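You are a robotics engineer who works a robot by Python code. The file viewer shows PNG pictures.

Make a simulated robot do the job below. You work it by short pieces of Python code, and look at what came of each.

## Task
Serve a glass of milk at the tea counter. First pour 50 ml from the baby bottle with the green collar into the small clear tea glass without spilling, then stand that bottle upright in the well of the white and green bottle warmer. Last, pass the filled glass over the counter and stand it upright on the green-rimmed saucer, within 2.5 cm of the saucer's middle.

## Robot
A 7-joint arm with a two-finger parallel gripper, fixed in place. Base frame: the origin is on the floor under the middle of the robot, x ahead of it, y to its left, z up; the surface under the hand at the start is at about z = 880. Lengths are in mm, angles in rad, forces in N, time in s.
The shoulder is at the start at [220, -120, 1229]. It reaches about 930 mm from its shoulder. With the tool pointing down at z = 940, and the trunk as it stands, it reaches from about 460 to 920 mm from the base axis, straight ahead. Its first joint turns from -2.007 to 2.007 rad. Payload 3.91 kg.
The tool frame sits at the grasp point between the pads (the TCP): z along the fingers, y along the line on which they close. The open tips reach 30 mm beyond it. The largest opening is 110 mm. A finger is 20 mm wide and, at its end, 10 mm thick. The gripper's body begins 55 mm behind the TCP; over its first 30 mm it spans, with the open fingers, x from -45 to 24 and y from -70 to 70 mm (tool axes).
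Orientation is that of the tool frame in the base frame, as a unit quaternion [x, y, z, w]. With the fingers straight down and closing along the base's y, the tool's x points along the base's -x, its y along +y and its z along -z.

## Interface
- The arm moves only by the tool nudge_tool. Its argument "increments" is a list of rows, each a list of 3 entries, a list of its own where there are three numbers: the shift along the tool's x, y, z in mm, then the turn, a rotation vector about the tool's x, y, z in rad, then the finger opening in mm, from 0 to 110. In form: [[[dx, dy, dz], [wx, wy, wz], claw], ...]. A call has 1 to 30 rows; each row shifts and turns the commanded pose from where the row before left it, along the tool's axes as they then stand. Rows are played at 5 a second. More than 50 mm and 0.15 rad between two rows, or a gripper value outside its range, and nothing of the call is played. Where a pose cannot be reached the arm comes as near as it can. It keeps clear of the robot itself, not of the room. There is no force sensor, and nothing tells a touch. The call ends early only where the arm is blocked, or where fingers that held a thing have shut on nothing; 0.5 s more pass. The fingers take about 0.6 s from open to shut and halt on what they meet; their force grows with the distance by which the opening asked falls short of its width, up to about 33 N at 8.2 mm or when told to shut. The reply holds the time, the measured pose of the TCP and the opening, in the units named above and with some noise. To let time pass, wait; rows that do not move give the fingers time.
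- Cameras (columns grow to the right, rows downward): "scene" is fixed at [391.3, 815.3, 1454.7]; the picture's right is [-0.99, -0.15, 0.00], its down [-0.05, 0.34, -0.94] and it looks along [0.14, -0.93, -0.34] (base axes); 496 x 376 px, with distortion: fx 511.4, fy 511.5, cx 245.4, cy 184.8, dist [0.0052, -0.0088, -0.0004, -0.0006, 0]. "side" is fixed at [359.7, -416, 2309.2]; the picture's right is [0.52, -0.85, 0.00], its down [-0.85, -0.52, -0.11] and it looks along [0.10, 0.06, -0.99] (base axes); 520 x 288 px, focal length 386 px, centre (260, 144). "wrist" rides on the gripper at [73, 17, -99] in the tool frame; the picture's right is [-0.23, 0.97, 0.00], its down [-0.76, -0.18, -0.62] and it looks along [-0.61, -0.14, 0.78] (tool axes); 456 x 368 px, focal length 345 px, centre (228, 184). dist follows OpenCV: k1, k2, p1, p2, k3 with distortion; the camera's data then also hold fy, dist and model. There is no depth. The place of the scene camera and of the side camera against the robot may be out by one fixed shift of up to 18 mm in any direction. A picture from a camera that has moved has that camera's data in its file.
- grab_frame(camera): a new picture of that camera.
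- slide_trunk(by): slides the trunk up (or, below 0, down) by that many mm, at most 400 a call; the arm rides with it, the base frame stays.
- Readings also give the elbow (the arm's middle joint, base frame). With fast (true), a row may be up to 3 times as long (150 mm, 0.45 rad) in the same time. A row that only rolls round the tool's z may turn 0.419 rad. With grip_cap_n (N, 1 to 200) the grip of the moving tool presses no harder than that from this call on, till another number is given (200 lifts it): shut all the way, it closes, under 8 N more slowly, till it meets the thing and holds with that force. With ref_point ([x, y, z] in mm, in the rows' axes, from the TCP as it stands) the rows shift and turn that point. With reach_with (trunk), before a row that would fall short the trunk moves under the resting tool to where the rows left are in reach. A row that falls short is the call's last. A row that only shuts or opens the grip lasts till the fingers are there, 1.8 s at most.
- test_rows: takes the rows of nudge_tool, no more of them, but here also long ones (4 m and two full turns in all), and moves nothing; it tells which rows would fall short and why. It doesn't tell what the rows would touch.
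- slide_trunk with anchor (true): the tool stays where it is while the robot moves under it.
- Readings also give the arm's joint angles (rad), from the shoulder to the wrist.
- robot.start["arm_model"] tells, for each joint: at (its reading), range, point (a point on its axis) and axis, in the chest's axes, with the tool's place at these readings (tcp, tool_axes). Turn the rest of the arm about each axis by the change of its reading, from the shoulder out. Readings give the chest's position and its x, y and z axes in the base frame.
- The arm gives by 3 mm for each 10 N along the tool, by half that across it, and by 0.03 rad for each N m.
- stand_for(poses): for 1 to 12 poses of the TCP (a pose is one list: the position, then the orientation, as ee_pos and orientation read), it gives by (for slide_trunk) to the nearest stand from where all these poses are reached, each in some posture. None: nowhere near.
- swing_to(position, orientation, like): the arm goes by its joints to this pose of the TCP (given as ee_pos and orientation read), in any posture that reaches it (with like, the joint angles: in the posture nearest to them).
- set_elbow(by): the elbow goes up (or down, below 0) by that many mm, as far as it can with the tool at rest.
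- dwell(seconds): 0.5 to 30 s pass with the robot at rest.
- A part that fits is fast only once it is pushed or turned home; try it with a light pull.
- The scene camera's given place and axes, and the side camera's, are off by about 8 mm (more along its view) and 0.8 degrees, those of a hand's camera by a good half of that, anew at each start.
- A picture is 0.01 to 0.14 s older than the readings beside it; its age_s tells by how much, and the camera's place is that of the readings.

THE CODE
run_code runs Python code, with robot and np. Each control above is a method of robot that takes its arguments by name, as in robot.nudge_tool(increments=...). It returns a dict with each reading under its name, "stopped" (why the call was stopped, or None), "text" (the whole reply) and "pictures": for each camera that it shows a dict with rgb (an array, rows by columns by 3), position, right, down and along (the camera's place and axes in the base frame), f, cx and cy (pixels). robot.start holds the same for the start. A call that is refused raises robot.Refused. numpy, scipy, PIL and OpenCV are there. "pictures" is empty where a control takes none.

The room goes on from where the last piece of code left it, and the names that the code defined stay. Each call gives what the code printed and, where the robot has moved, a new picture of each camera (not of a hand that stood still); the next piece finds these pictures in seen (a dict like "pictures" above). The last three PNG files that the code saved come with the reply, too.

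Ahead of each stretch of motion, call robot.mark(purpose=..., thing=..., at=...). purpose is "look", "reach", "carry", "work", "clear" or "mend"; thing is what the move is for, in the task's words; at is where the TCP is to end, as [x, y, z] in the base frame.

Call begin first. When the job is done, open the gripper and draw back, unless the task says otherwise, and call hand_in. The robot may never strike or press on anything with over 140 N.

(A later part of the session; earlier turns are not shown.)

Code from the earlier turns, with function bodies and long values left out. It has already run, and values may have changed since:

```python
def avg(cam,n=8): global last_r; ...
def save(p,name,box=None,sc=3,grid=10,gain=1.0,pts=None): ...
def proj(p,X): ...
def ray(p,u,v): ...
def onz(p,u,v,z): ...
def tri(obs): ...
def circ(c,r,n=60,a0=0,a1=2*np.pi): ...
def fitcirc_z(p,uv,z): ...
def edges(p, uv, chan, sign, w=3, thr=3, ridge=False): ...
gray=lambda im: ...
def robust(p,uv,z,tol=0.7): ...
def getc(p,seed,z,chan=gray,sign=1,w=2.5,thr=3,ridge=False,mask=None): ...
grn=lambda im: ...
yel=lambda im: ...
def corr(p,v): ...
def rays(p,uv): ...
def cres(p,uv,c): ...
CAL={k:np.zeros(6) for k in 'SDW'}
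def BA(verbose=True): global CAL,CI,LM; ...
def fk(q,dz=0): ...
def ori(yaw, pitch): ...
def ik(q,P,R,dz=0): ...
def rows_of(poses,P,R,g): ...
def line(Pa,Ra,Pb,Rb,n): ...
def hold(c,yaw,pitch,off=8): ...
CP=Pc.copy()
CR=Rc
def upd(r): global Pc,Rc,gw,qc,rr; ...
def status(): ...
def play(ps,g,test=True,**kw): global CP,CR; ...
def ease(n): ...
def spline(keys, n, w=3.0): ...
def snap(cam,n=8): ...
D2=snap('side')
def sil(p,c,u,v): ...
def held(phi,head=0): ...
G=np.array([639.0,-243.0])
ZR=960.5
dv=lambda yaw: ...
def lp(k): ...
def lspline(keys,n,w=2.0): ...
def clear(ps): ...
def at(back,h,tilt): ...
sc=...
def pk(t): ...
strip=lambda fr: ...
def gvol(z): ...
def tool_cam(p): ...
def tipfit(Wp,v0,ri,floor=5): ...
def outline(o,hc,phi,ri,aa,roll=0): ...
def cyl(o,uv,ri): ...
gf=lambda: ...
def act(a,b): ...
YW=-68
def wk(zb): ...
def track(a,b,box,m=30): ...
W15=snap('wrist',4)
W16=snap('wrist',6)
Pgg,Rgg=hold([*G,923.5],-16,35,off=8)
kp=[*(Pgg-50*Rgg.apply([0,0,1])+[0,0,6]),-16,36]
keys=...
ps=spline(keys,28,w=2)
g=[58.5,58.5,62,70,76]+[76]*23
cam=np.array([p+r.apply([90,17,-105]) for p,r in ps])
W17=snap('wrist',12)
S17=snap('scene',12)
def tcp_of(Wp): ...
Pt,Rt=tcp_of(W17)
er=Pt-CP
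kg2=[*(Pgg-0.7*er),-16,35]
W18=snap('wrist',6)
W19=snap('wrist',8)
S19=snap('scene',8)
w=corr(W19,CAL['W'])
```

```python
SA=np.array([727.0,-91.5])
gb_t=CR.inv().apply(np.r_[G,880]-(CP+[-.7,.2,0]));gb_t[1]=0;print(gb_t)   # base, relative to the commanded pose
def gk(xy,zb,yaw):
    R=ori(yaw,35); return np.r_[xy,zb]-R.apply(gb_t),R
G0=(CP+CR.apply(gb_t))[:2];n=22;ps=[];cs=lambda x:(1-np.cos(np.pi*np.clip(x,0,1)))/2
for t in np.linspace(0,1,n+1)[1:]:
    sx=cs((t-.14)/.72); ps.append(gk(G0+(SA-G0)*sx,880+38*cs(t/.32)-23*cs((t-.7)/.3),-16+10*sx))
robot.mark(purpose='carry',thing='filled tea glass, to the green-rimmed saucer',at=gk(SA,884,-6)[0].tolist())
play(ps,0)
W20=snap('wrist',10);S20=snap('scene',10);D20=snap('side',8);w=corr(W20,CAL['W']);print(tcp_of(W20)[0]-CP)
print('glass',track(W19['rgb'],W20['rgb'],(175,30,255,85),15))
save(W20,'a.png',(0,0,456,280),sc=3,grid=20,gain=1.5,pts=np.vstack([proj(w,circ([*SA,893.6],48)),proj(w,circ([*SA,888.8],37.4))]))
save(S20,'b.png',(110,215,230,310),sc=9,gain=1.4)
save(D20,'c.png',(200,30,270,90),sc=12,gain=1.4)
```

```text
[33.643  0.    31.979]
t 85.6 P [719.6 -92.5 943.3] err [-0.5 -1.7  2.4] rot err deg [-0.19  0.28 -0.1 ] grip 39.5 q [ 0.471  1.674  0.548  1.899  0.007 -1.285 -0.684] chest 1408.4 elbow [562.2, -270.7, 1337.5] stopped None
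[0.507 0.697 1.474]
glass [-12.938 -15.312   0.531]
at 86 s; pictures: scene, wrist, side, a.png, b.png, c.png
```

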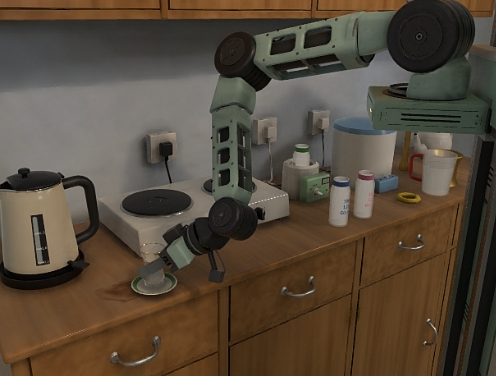

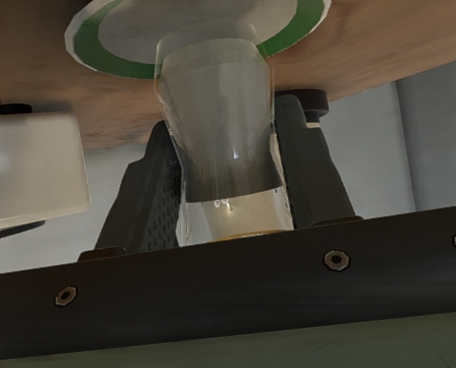

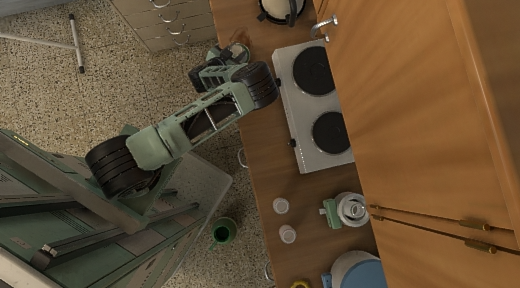

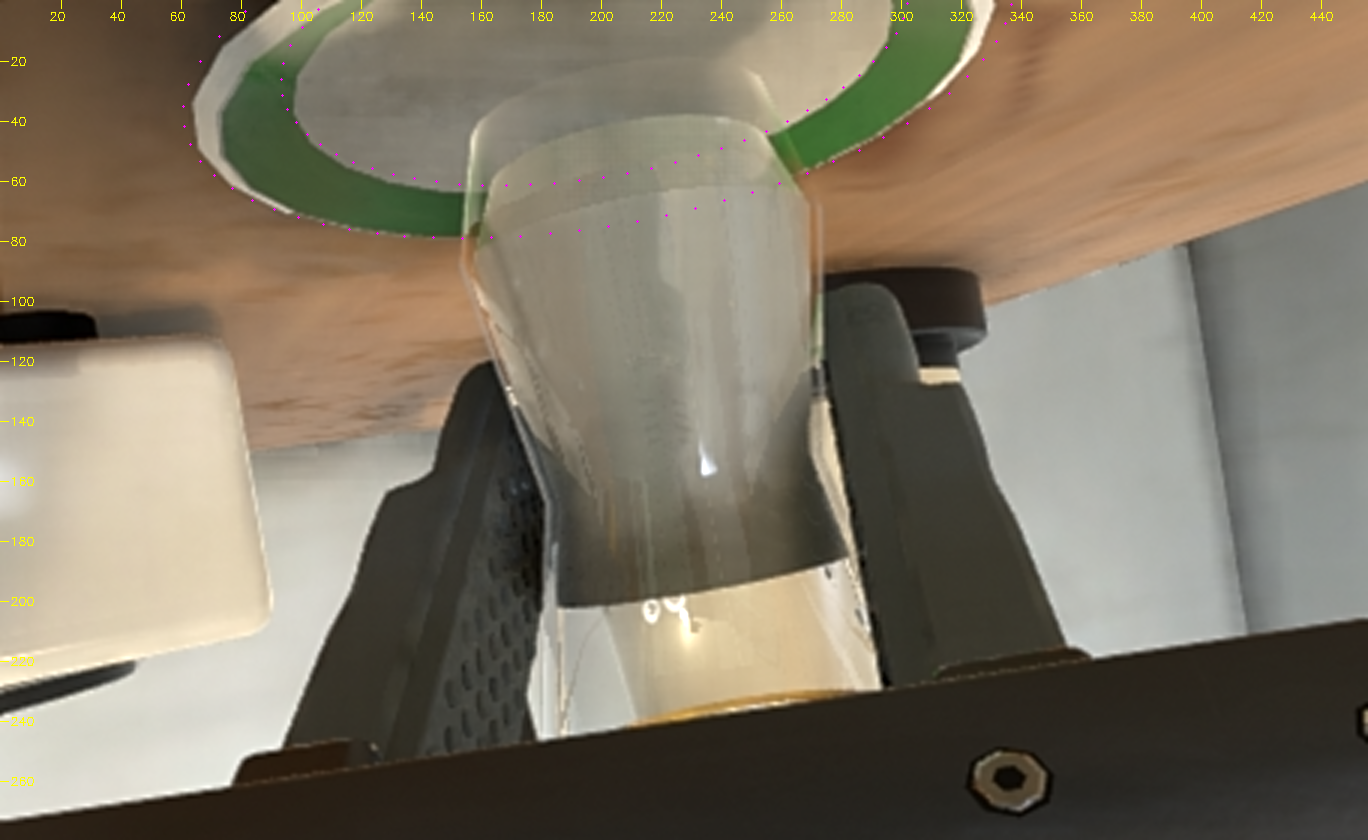

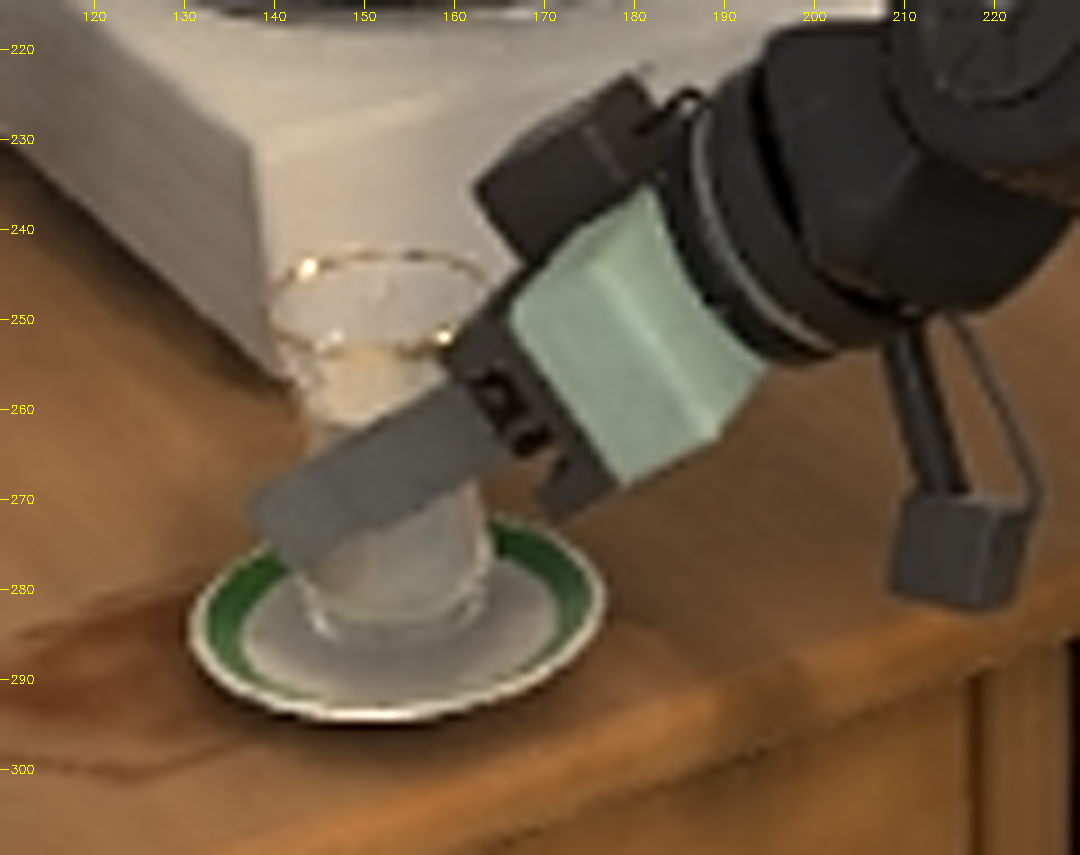

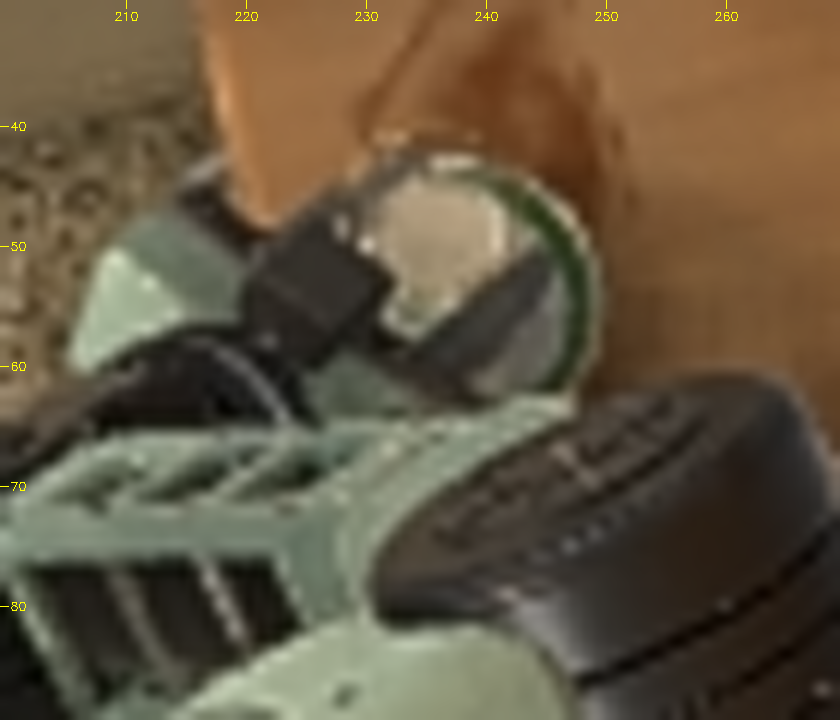

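```python
SA2=SA+[.5,-.5]
play([gk(SA2,z,-6) for z in(893.5,890.5,887.5,885,883.2,882.2)],0)
W21=snap('wrist',8);S21=snap('scene',8)
w=corr(W20,CAL['W'])
print('saucer',track(W20['rgb'],W21['rgb'],(90,45,145,85),35),'hob',track(W20['rgb'],W21['rgb'],(55,100,90,130),20))
X=onz(w,118,66,891);print('expected',proj(w,X+[0,0,12.8])-proj(w,X))
print('scene hand',track(S20['rgb'],S21['rgb'],(165,240,195,270),10),proj(sc,CP+[-60,0,40])-proj(sc,CP+[-60,0,52.8]))
save(W21,'a.png',(0,0,456,280),sc=3,grid=20,gain=1.5)
save(S21,'b.png',(110,215,230,310),sc=9,gain=1.4)
```

```text
t 86.9 P [721.2 -90.9 931.8] err [0.6 0.4 3.7] rot err deg [-0.03  0.12 -0.04] grip 39.5 q [ 0.463  1.698  0.538  1.866 -0.007 -1.279 -0.674] chest 1408.7 elbow [565.6, -271.9, 1328.9] stopped None
saucer [-3.562 23.812  0.841] hob [ 2.062 16.688  0.993]
expected [[ 5.625 29.564]]
scene hand [-0.062  5.188  0.988] [[0.155 5.588]]
at 87 s; pictures: scene, wrist, side, a.png, b.png
```

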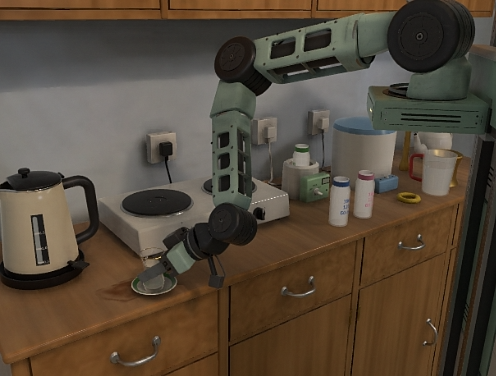

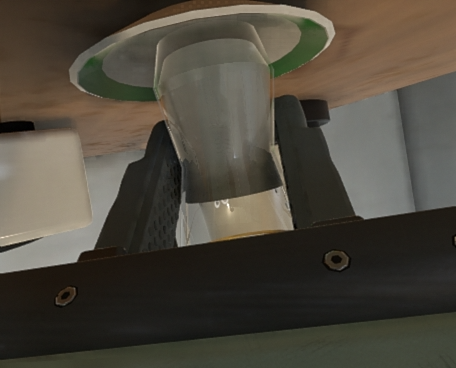

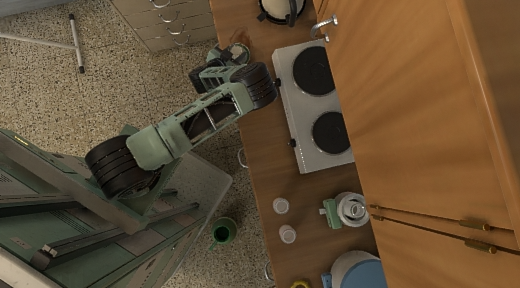

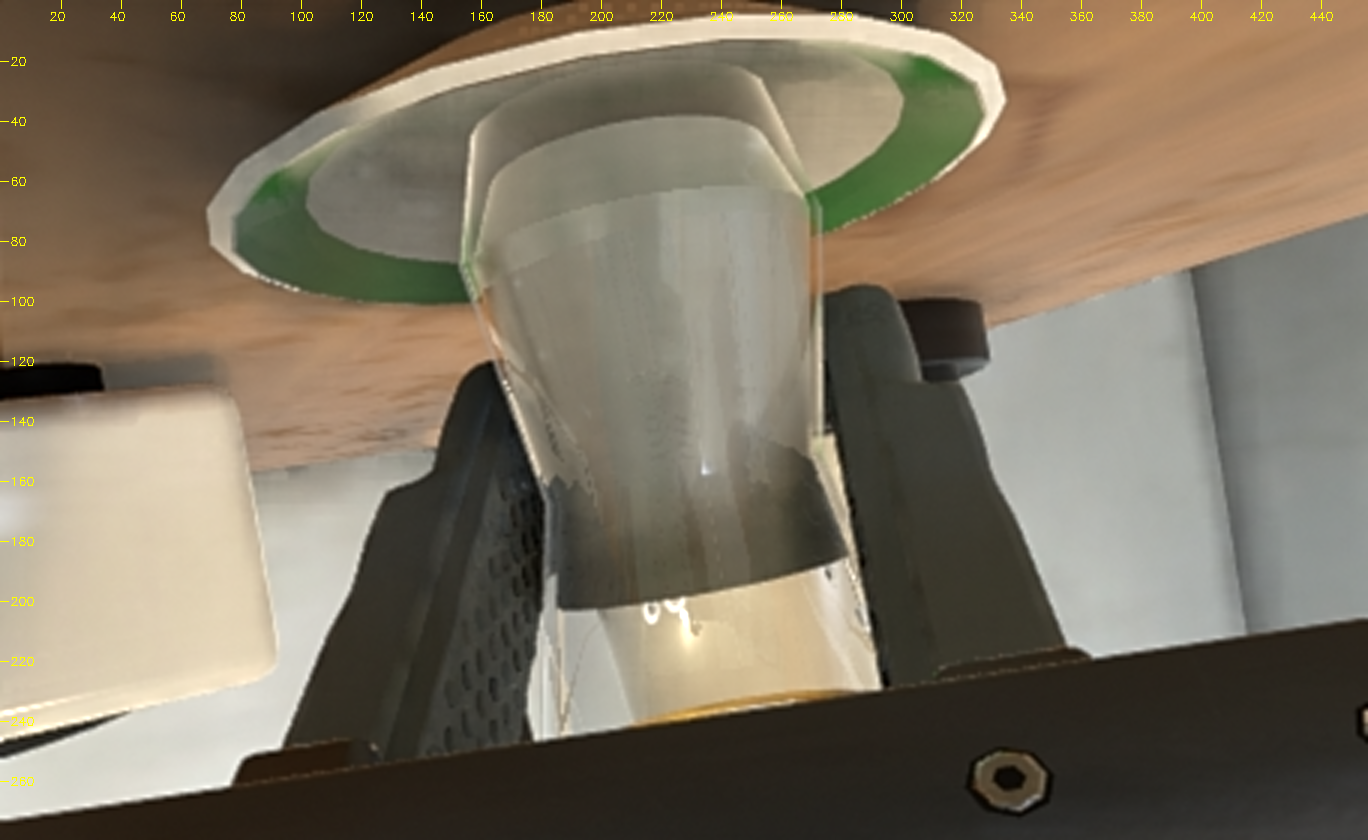

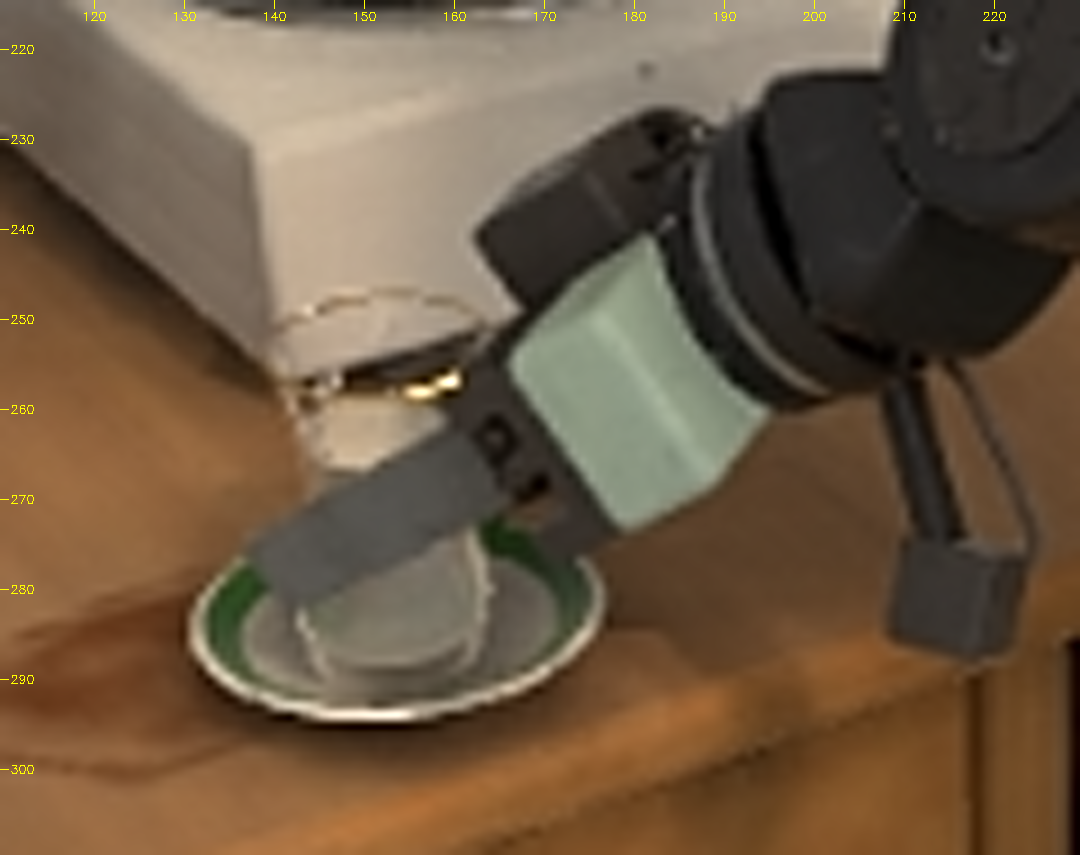

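```python
zt=CR.apply([0,0,1]);Pe=CP-100*zt+[0,0,45]
robot.mark(purpose='clear',thing='filled tea glass on the saucer',at=Pe.tolist())
play([(CP,CR)]*4,[39,44,58,76],test=False)
if gw>70:
    play(spline([[*CP,-6,35],[*(CP-55*zt+[0,0,8]),-6,35],[*Pe,-6,38]],10),76)
S22=snap('scene',16);D22=snap('side',16);W22=snap('wrist',10);w=corr(W22,CAL['W']);dc=corr(D22,CAL['D'])
save(S22,'a.png',(100,125,400,310),sc=5,gain=1.4,grid=20)
save(W22,'b.png',(100,0,360,160),sc=5,grid=20,gain=1.4,pts=np.vstack([proj(w,circ([*SA,ZR+4],25.5))]))
save(np.hstack([D2['rgb'][20:288,205:400],D22['rgb'][20:288,205:400]]),'c.png',sc=4,gain=1.4,grid=0)
```

```text
t 88.8 P [720.7 -91.1 929.6] err [0.1 0.2 1.5] rot err deg [-0.14  0.02 -0.24] grip 76.5 q [ 0.461  1.702  0.534  1.861 -0.009 -1.278 -0.674] chest 1408.4 elbow [564.9, -269.1, 1325.8] stopped None
t 91.3 P [ 639.2  -81.8 1030.7] err [0.  0.9 0.2] rot err deg [ 0.01 -0.06 -0.26] grip 76.5 q [ 0.529  1.524  0.604  2.311  0.103 -1.506 -0.709] chest 1406.4 elbow [564.1, -297.3, 1395.8] stopped None
at 91 s; pictures: scene, wrist, side, a.png, b.png, c.png
```

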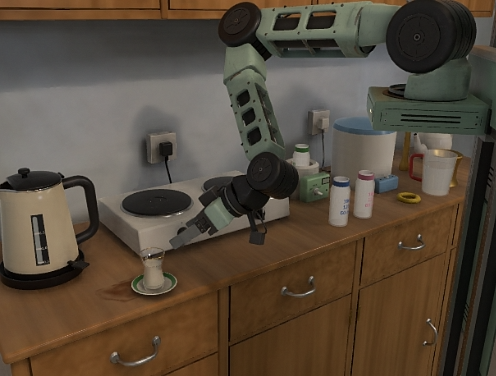

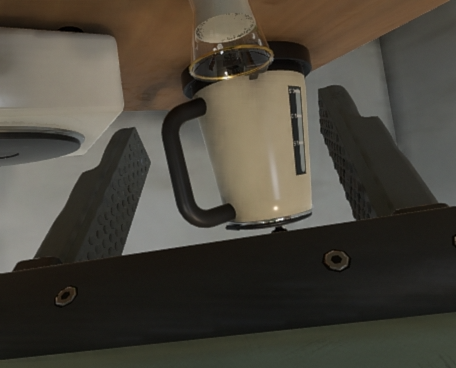

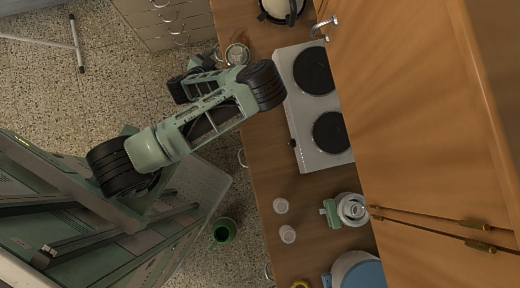

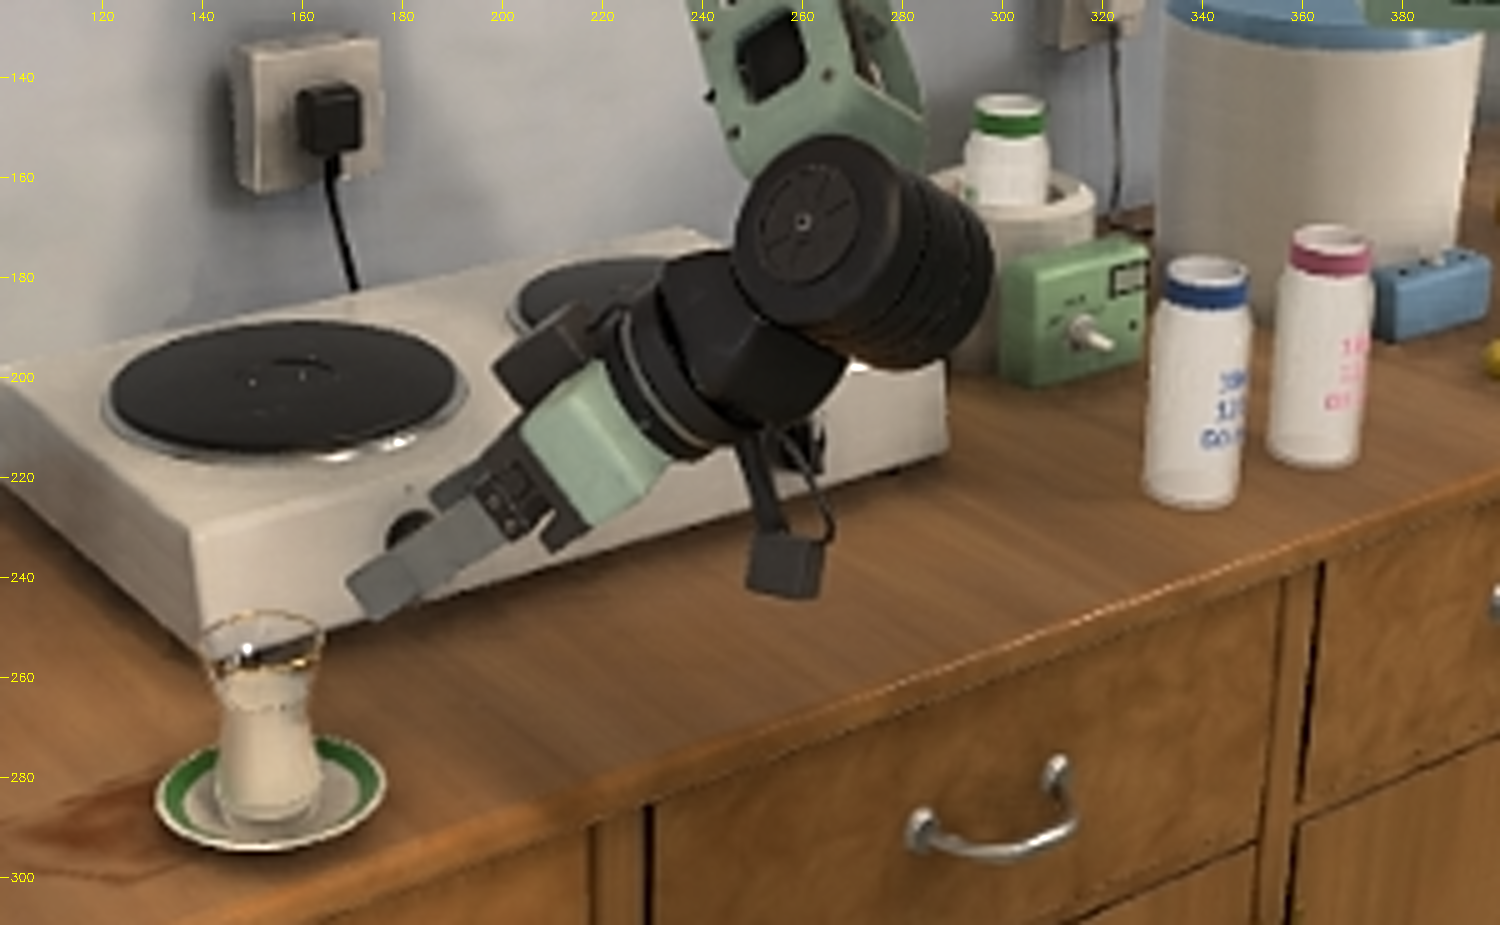

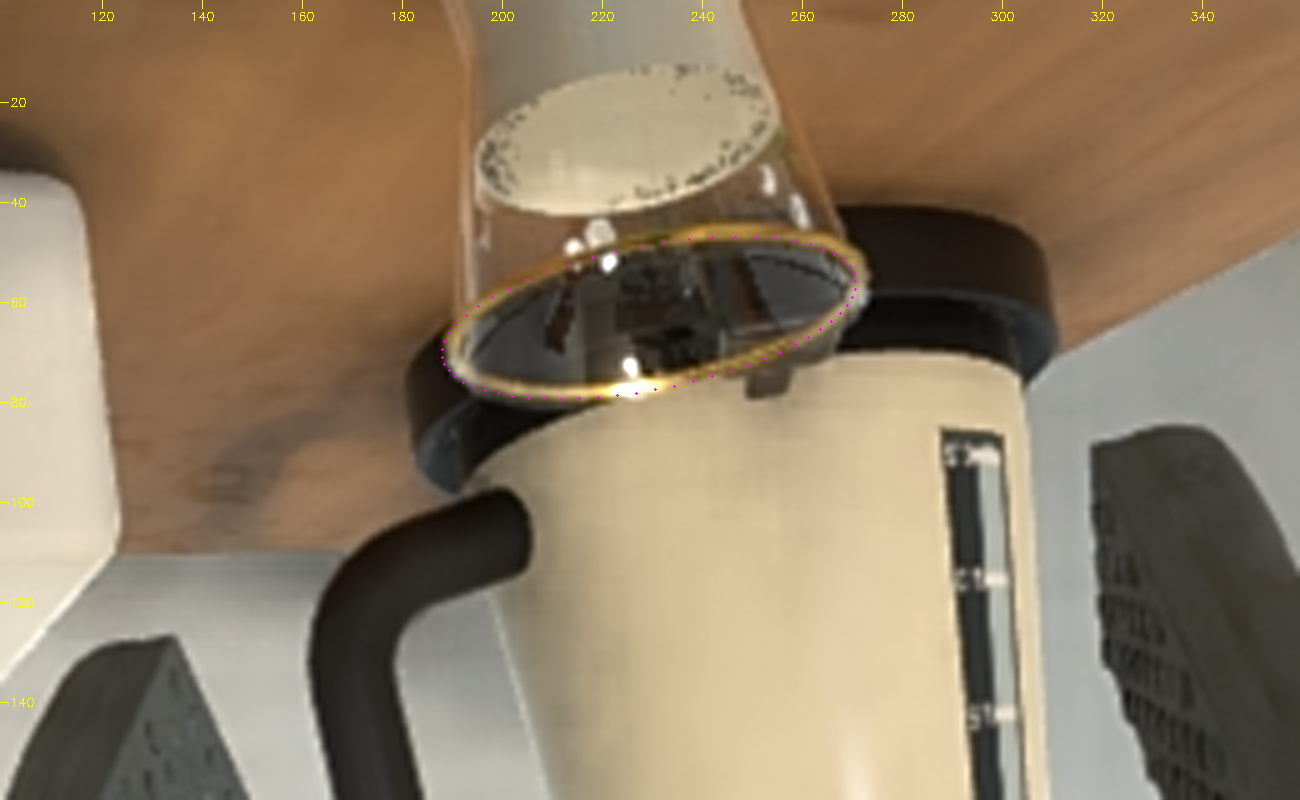

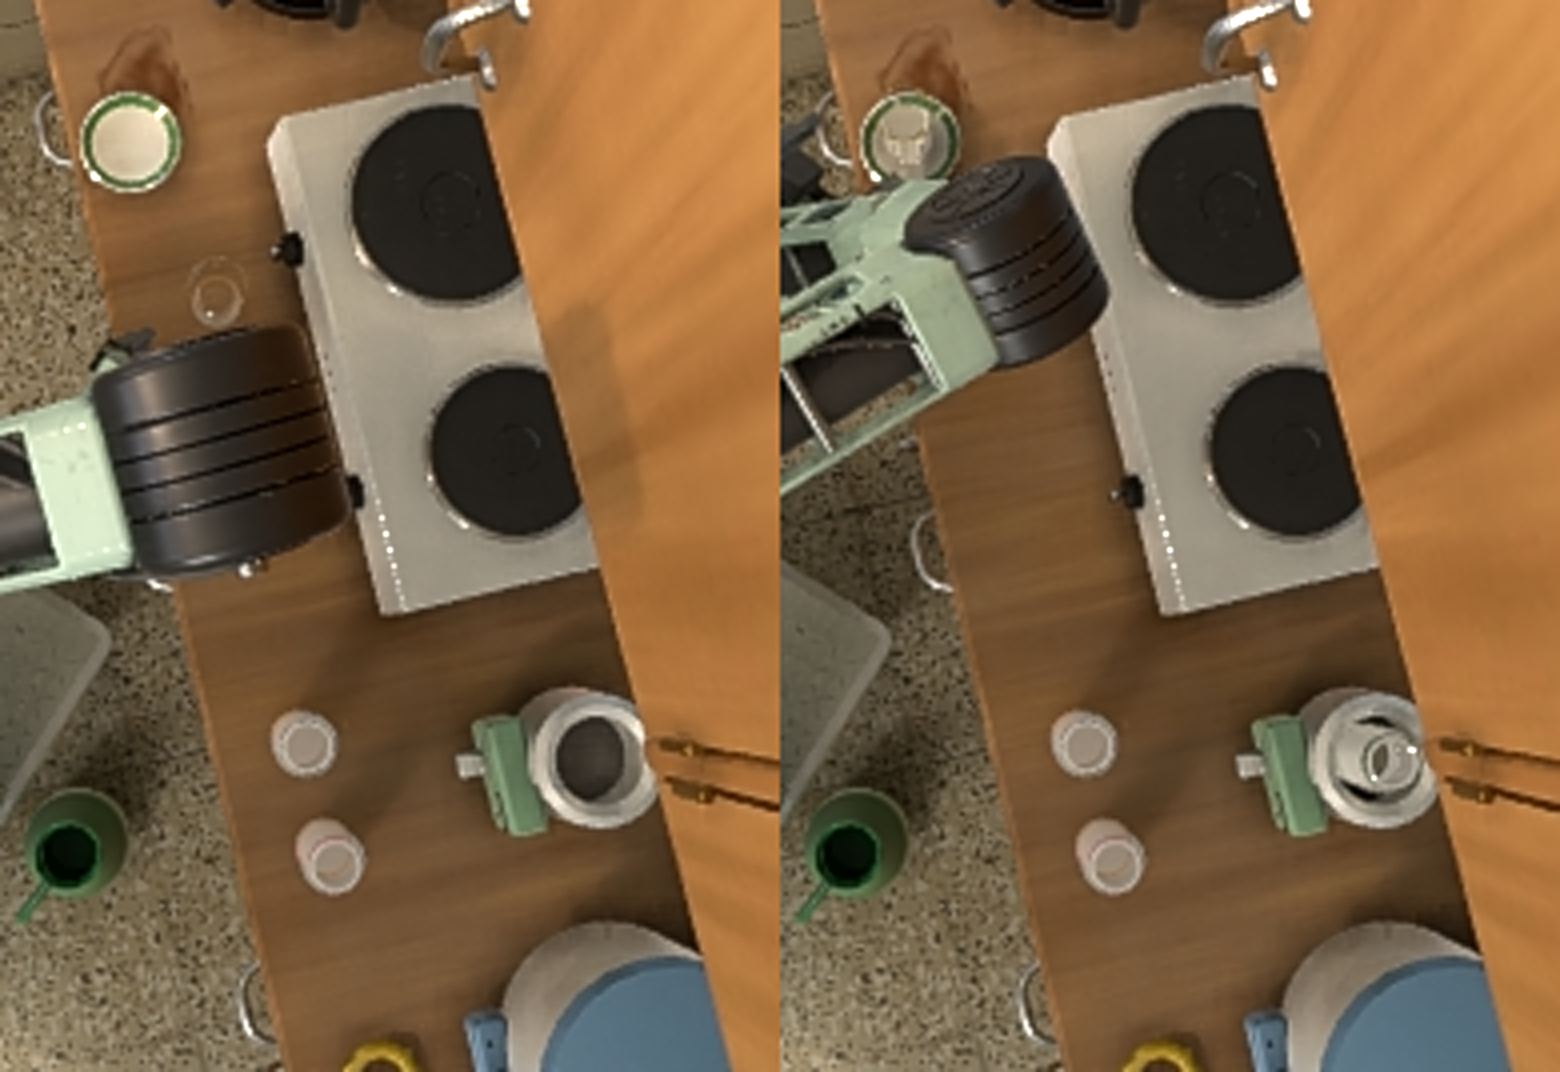

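Request:
hand_in()

```text
Handed in.
```

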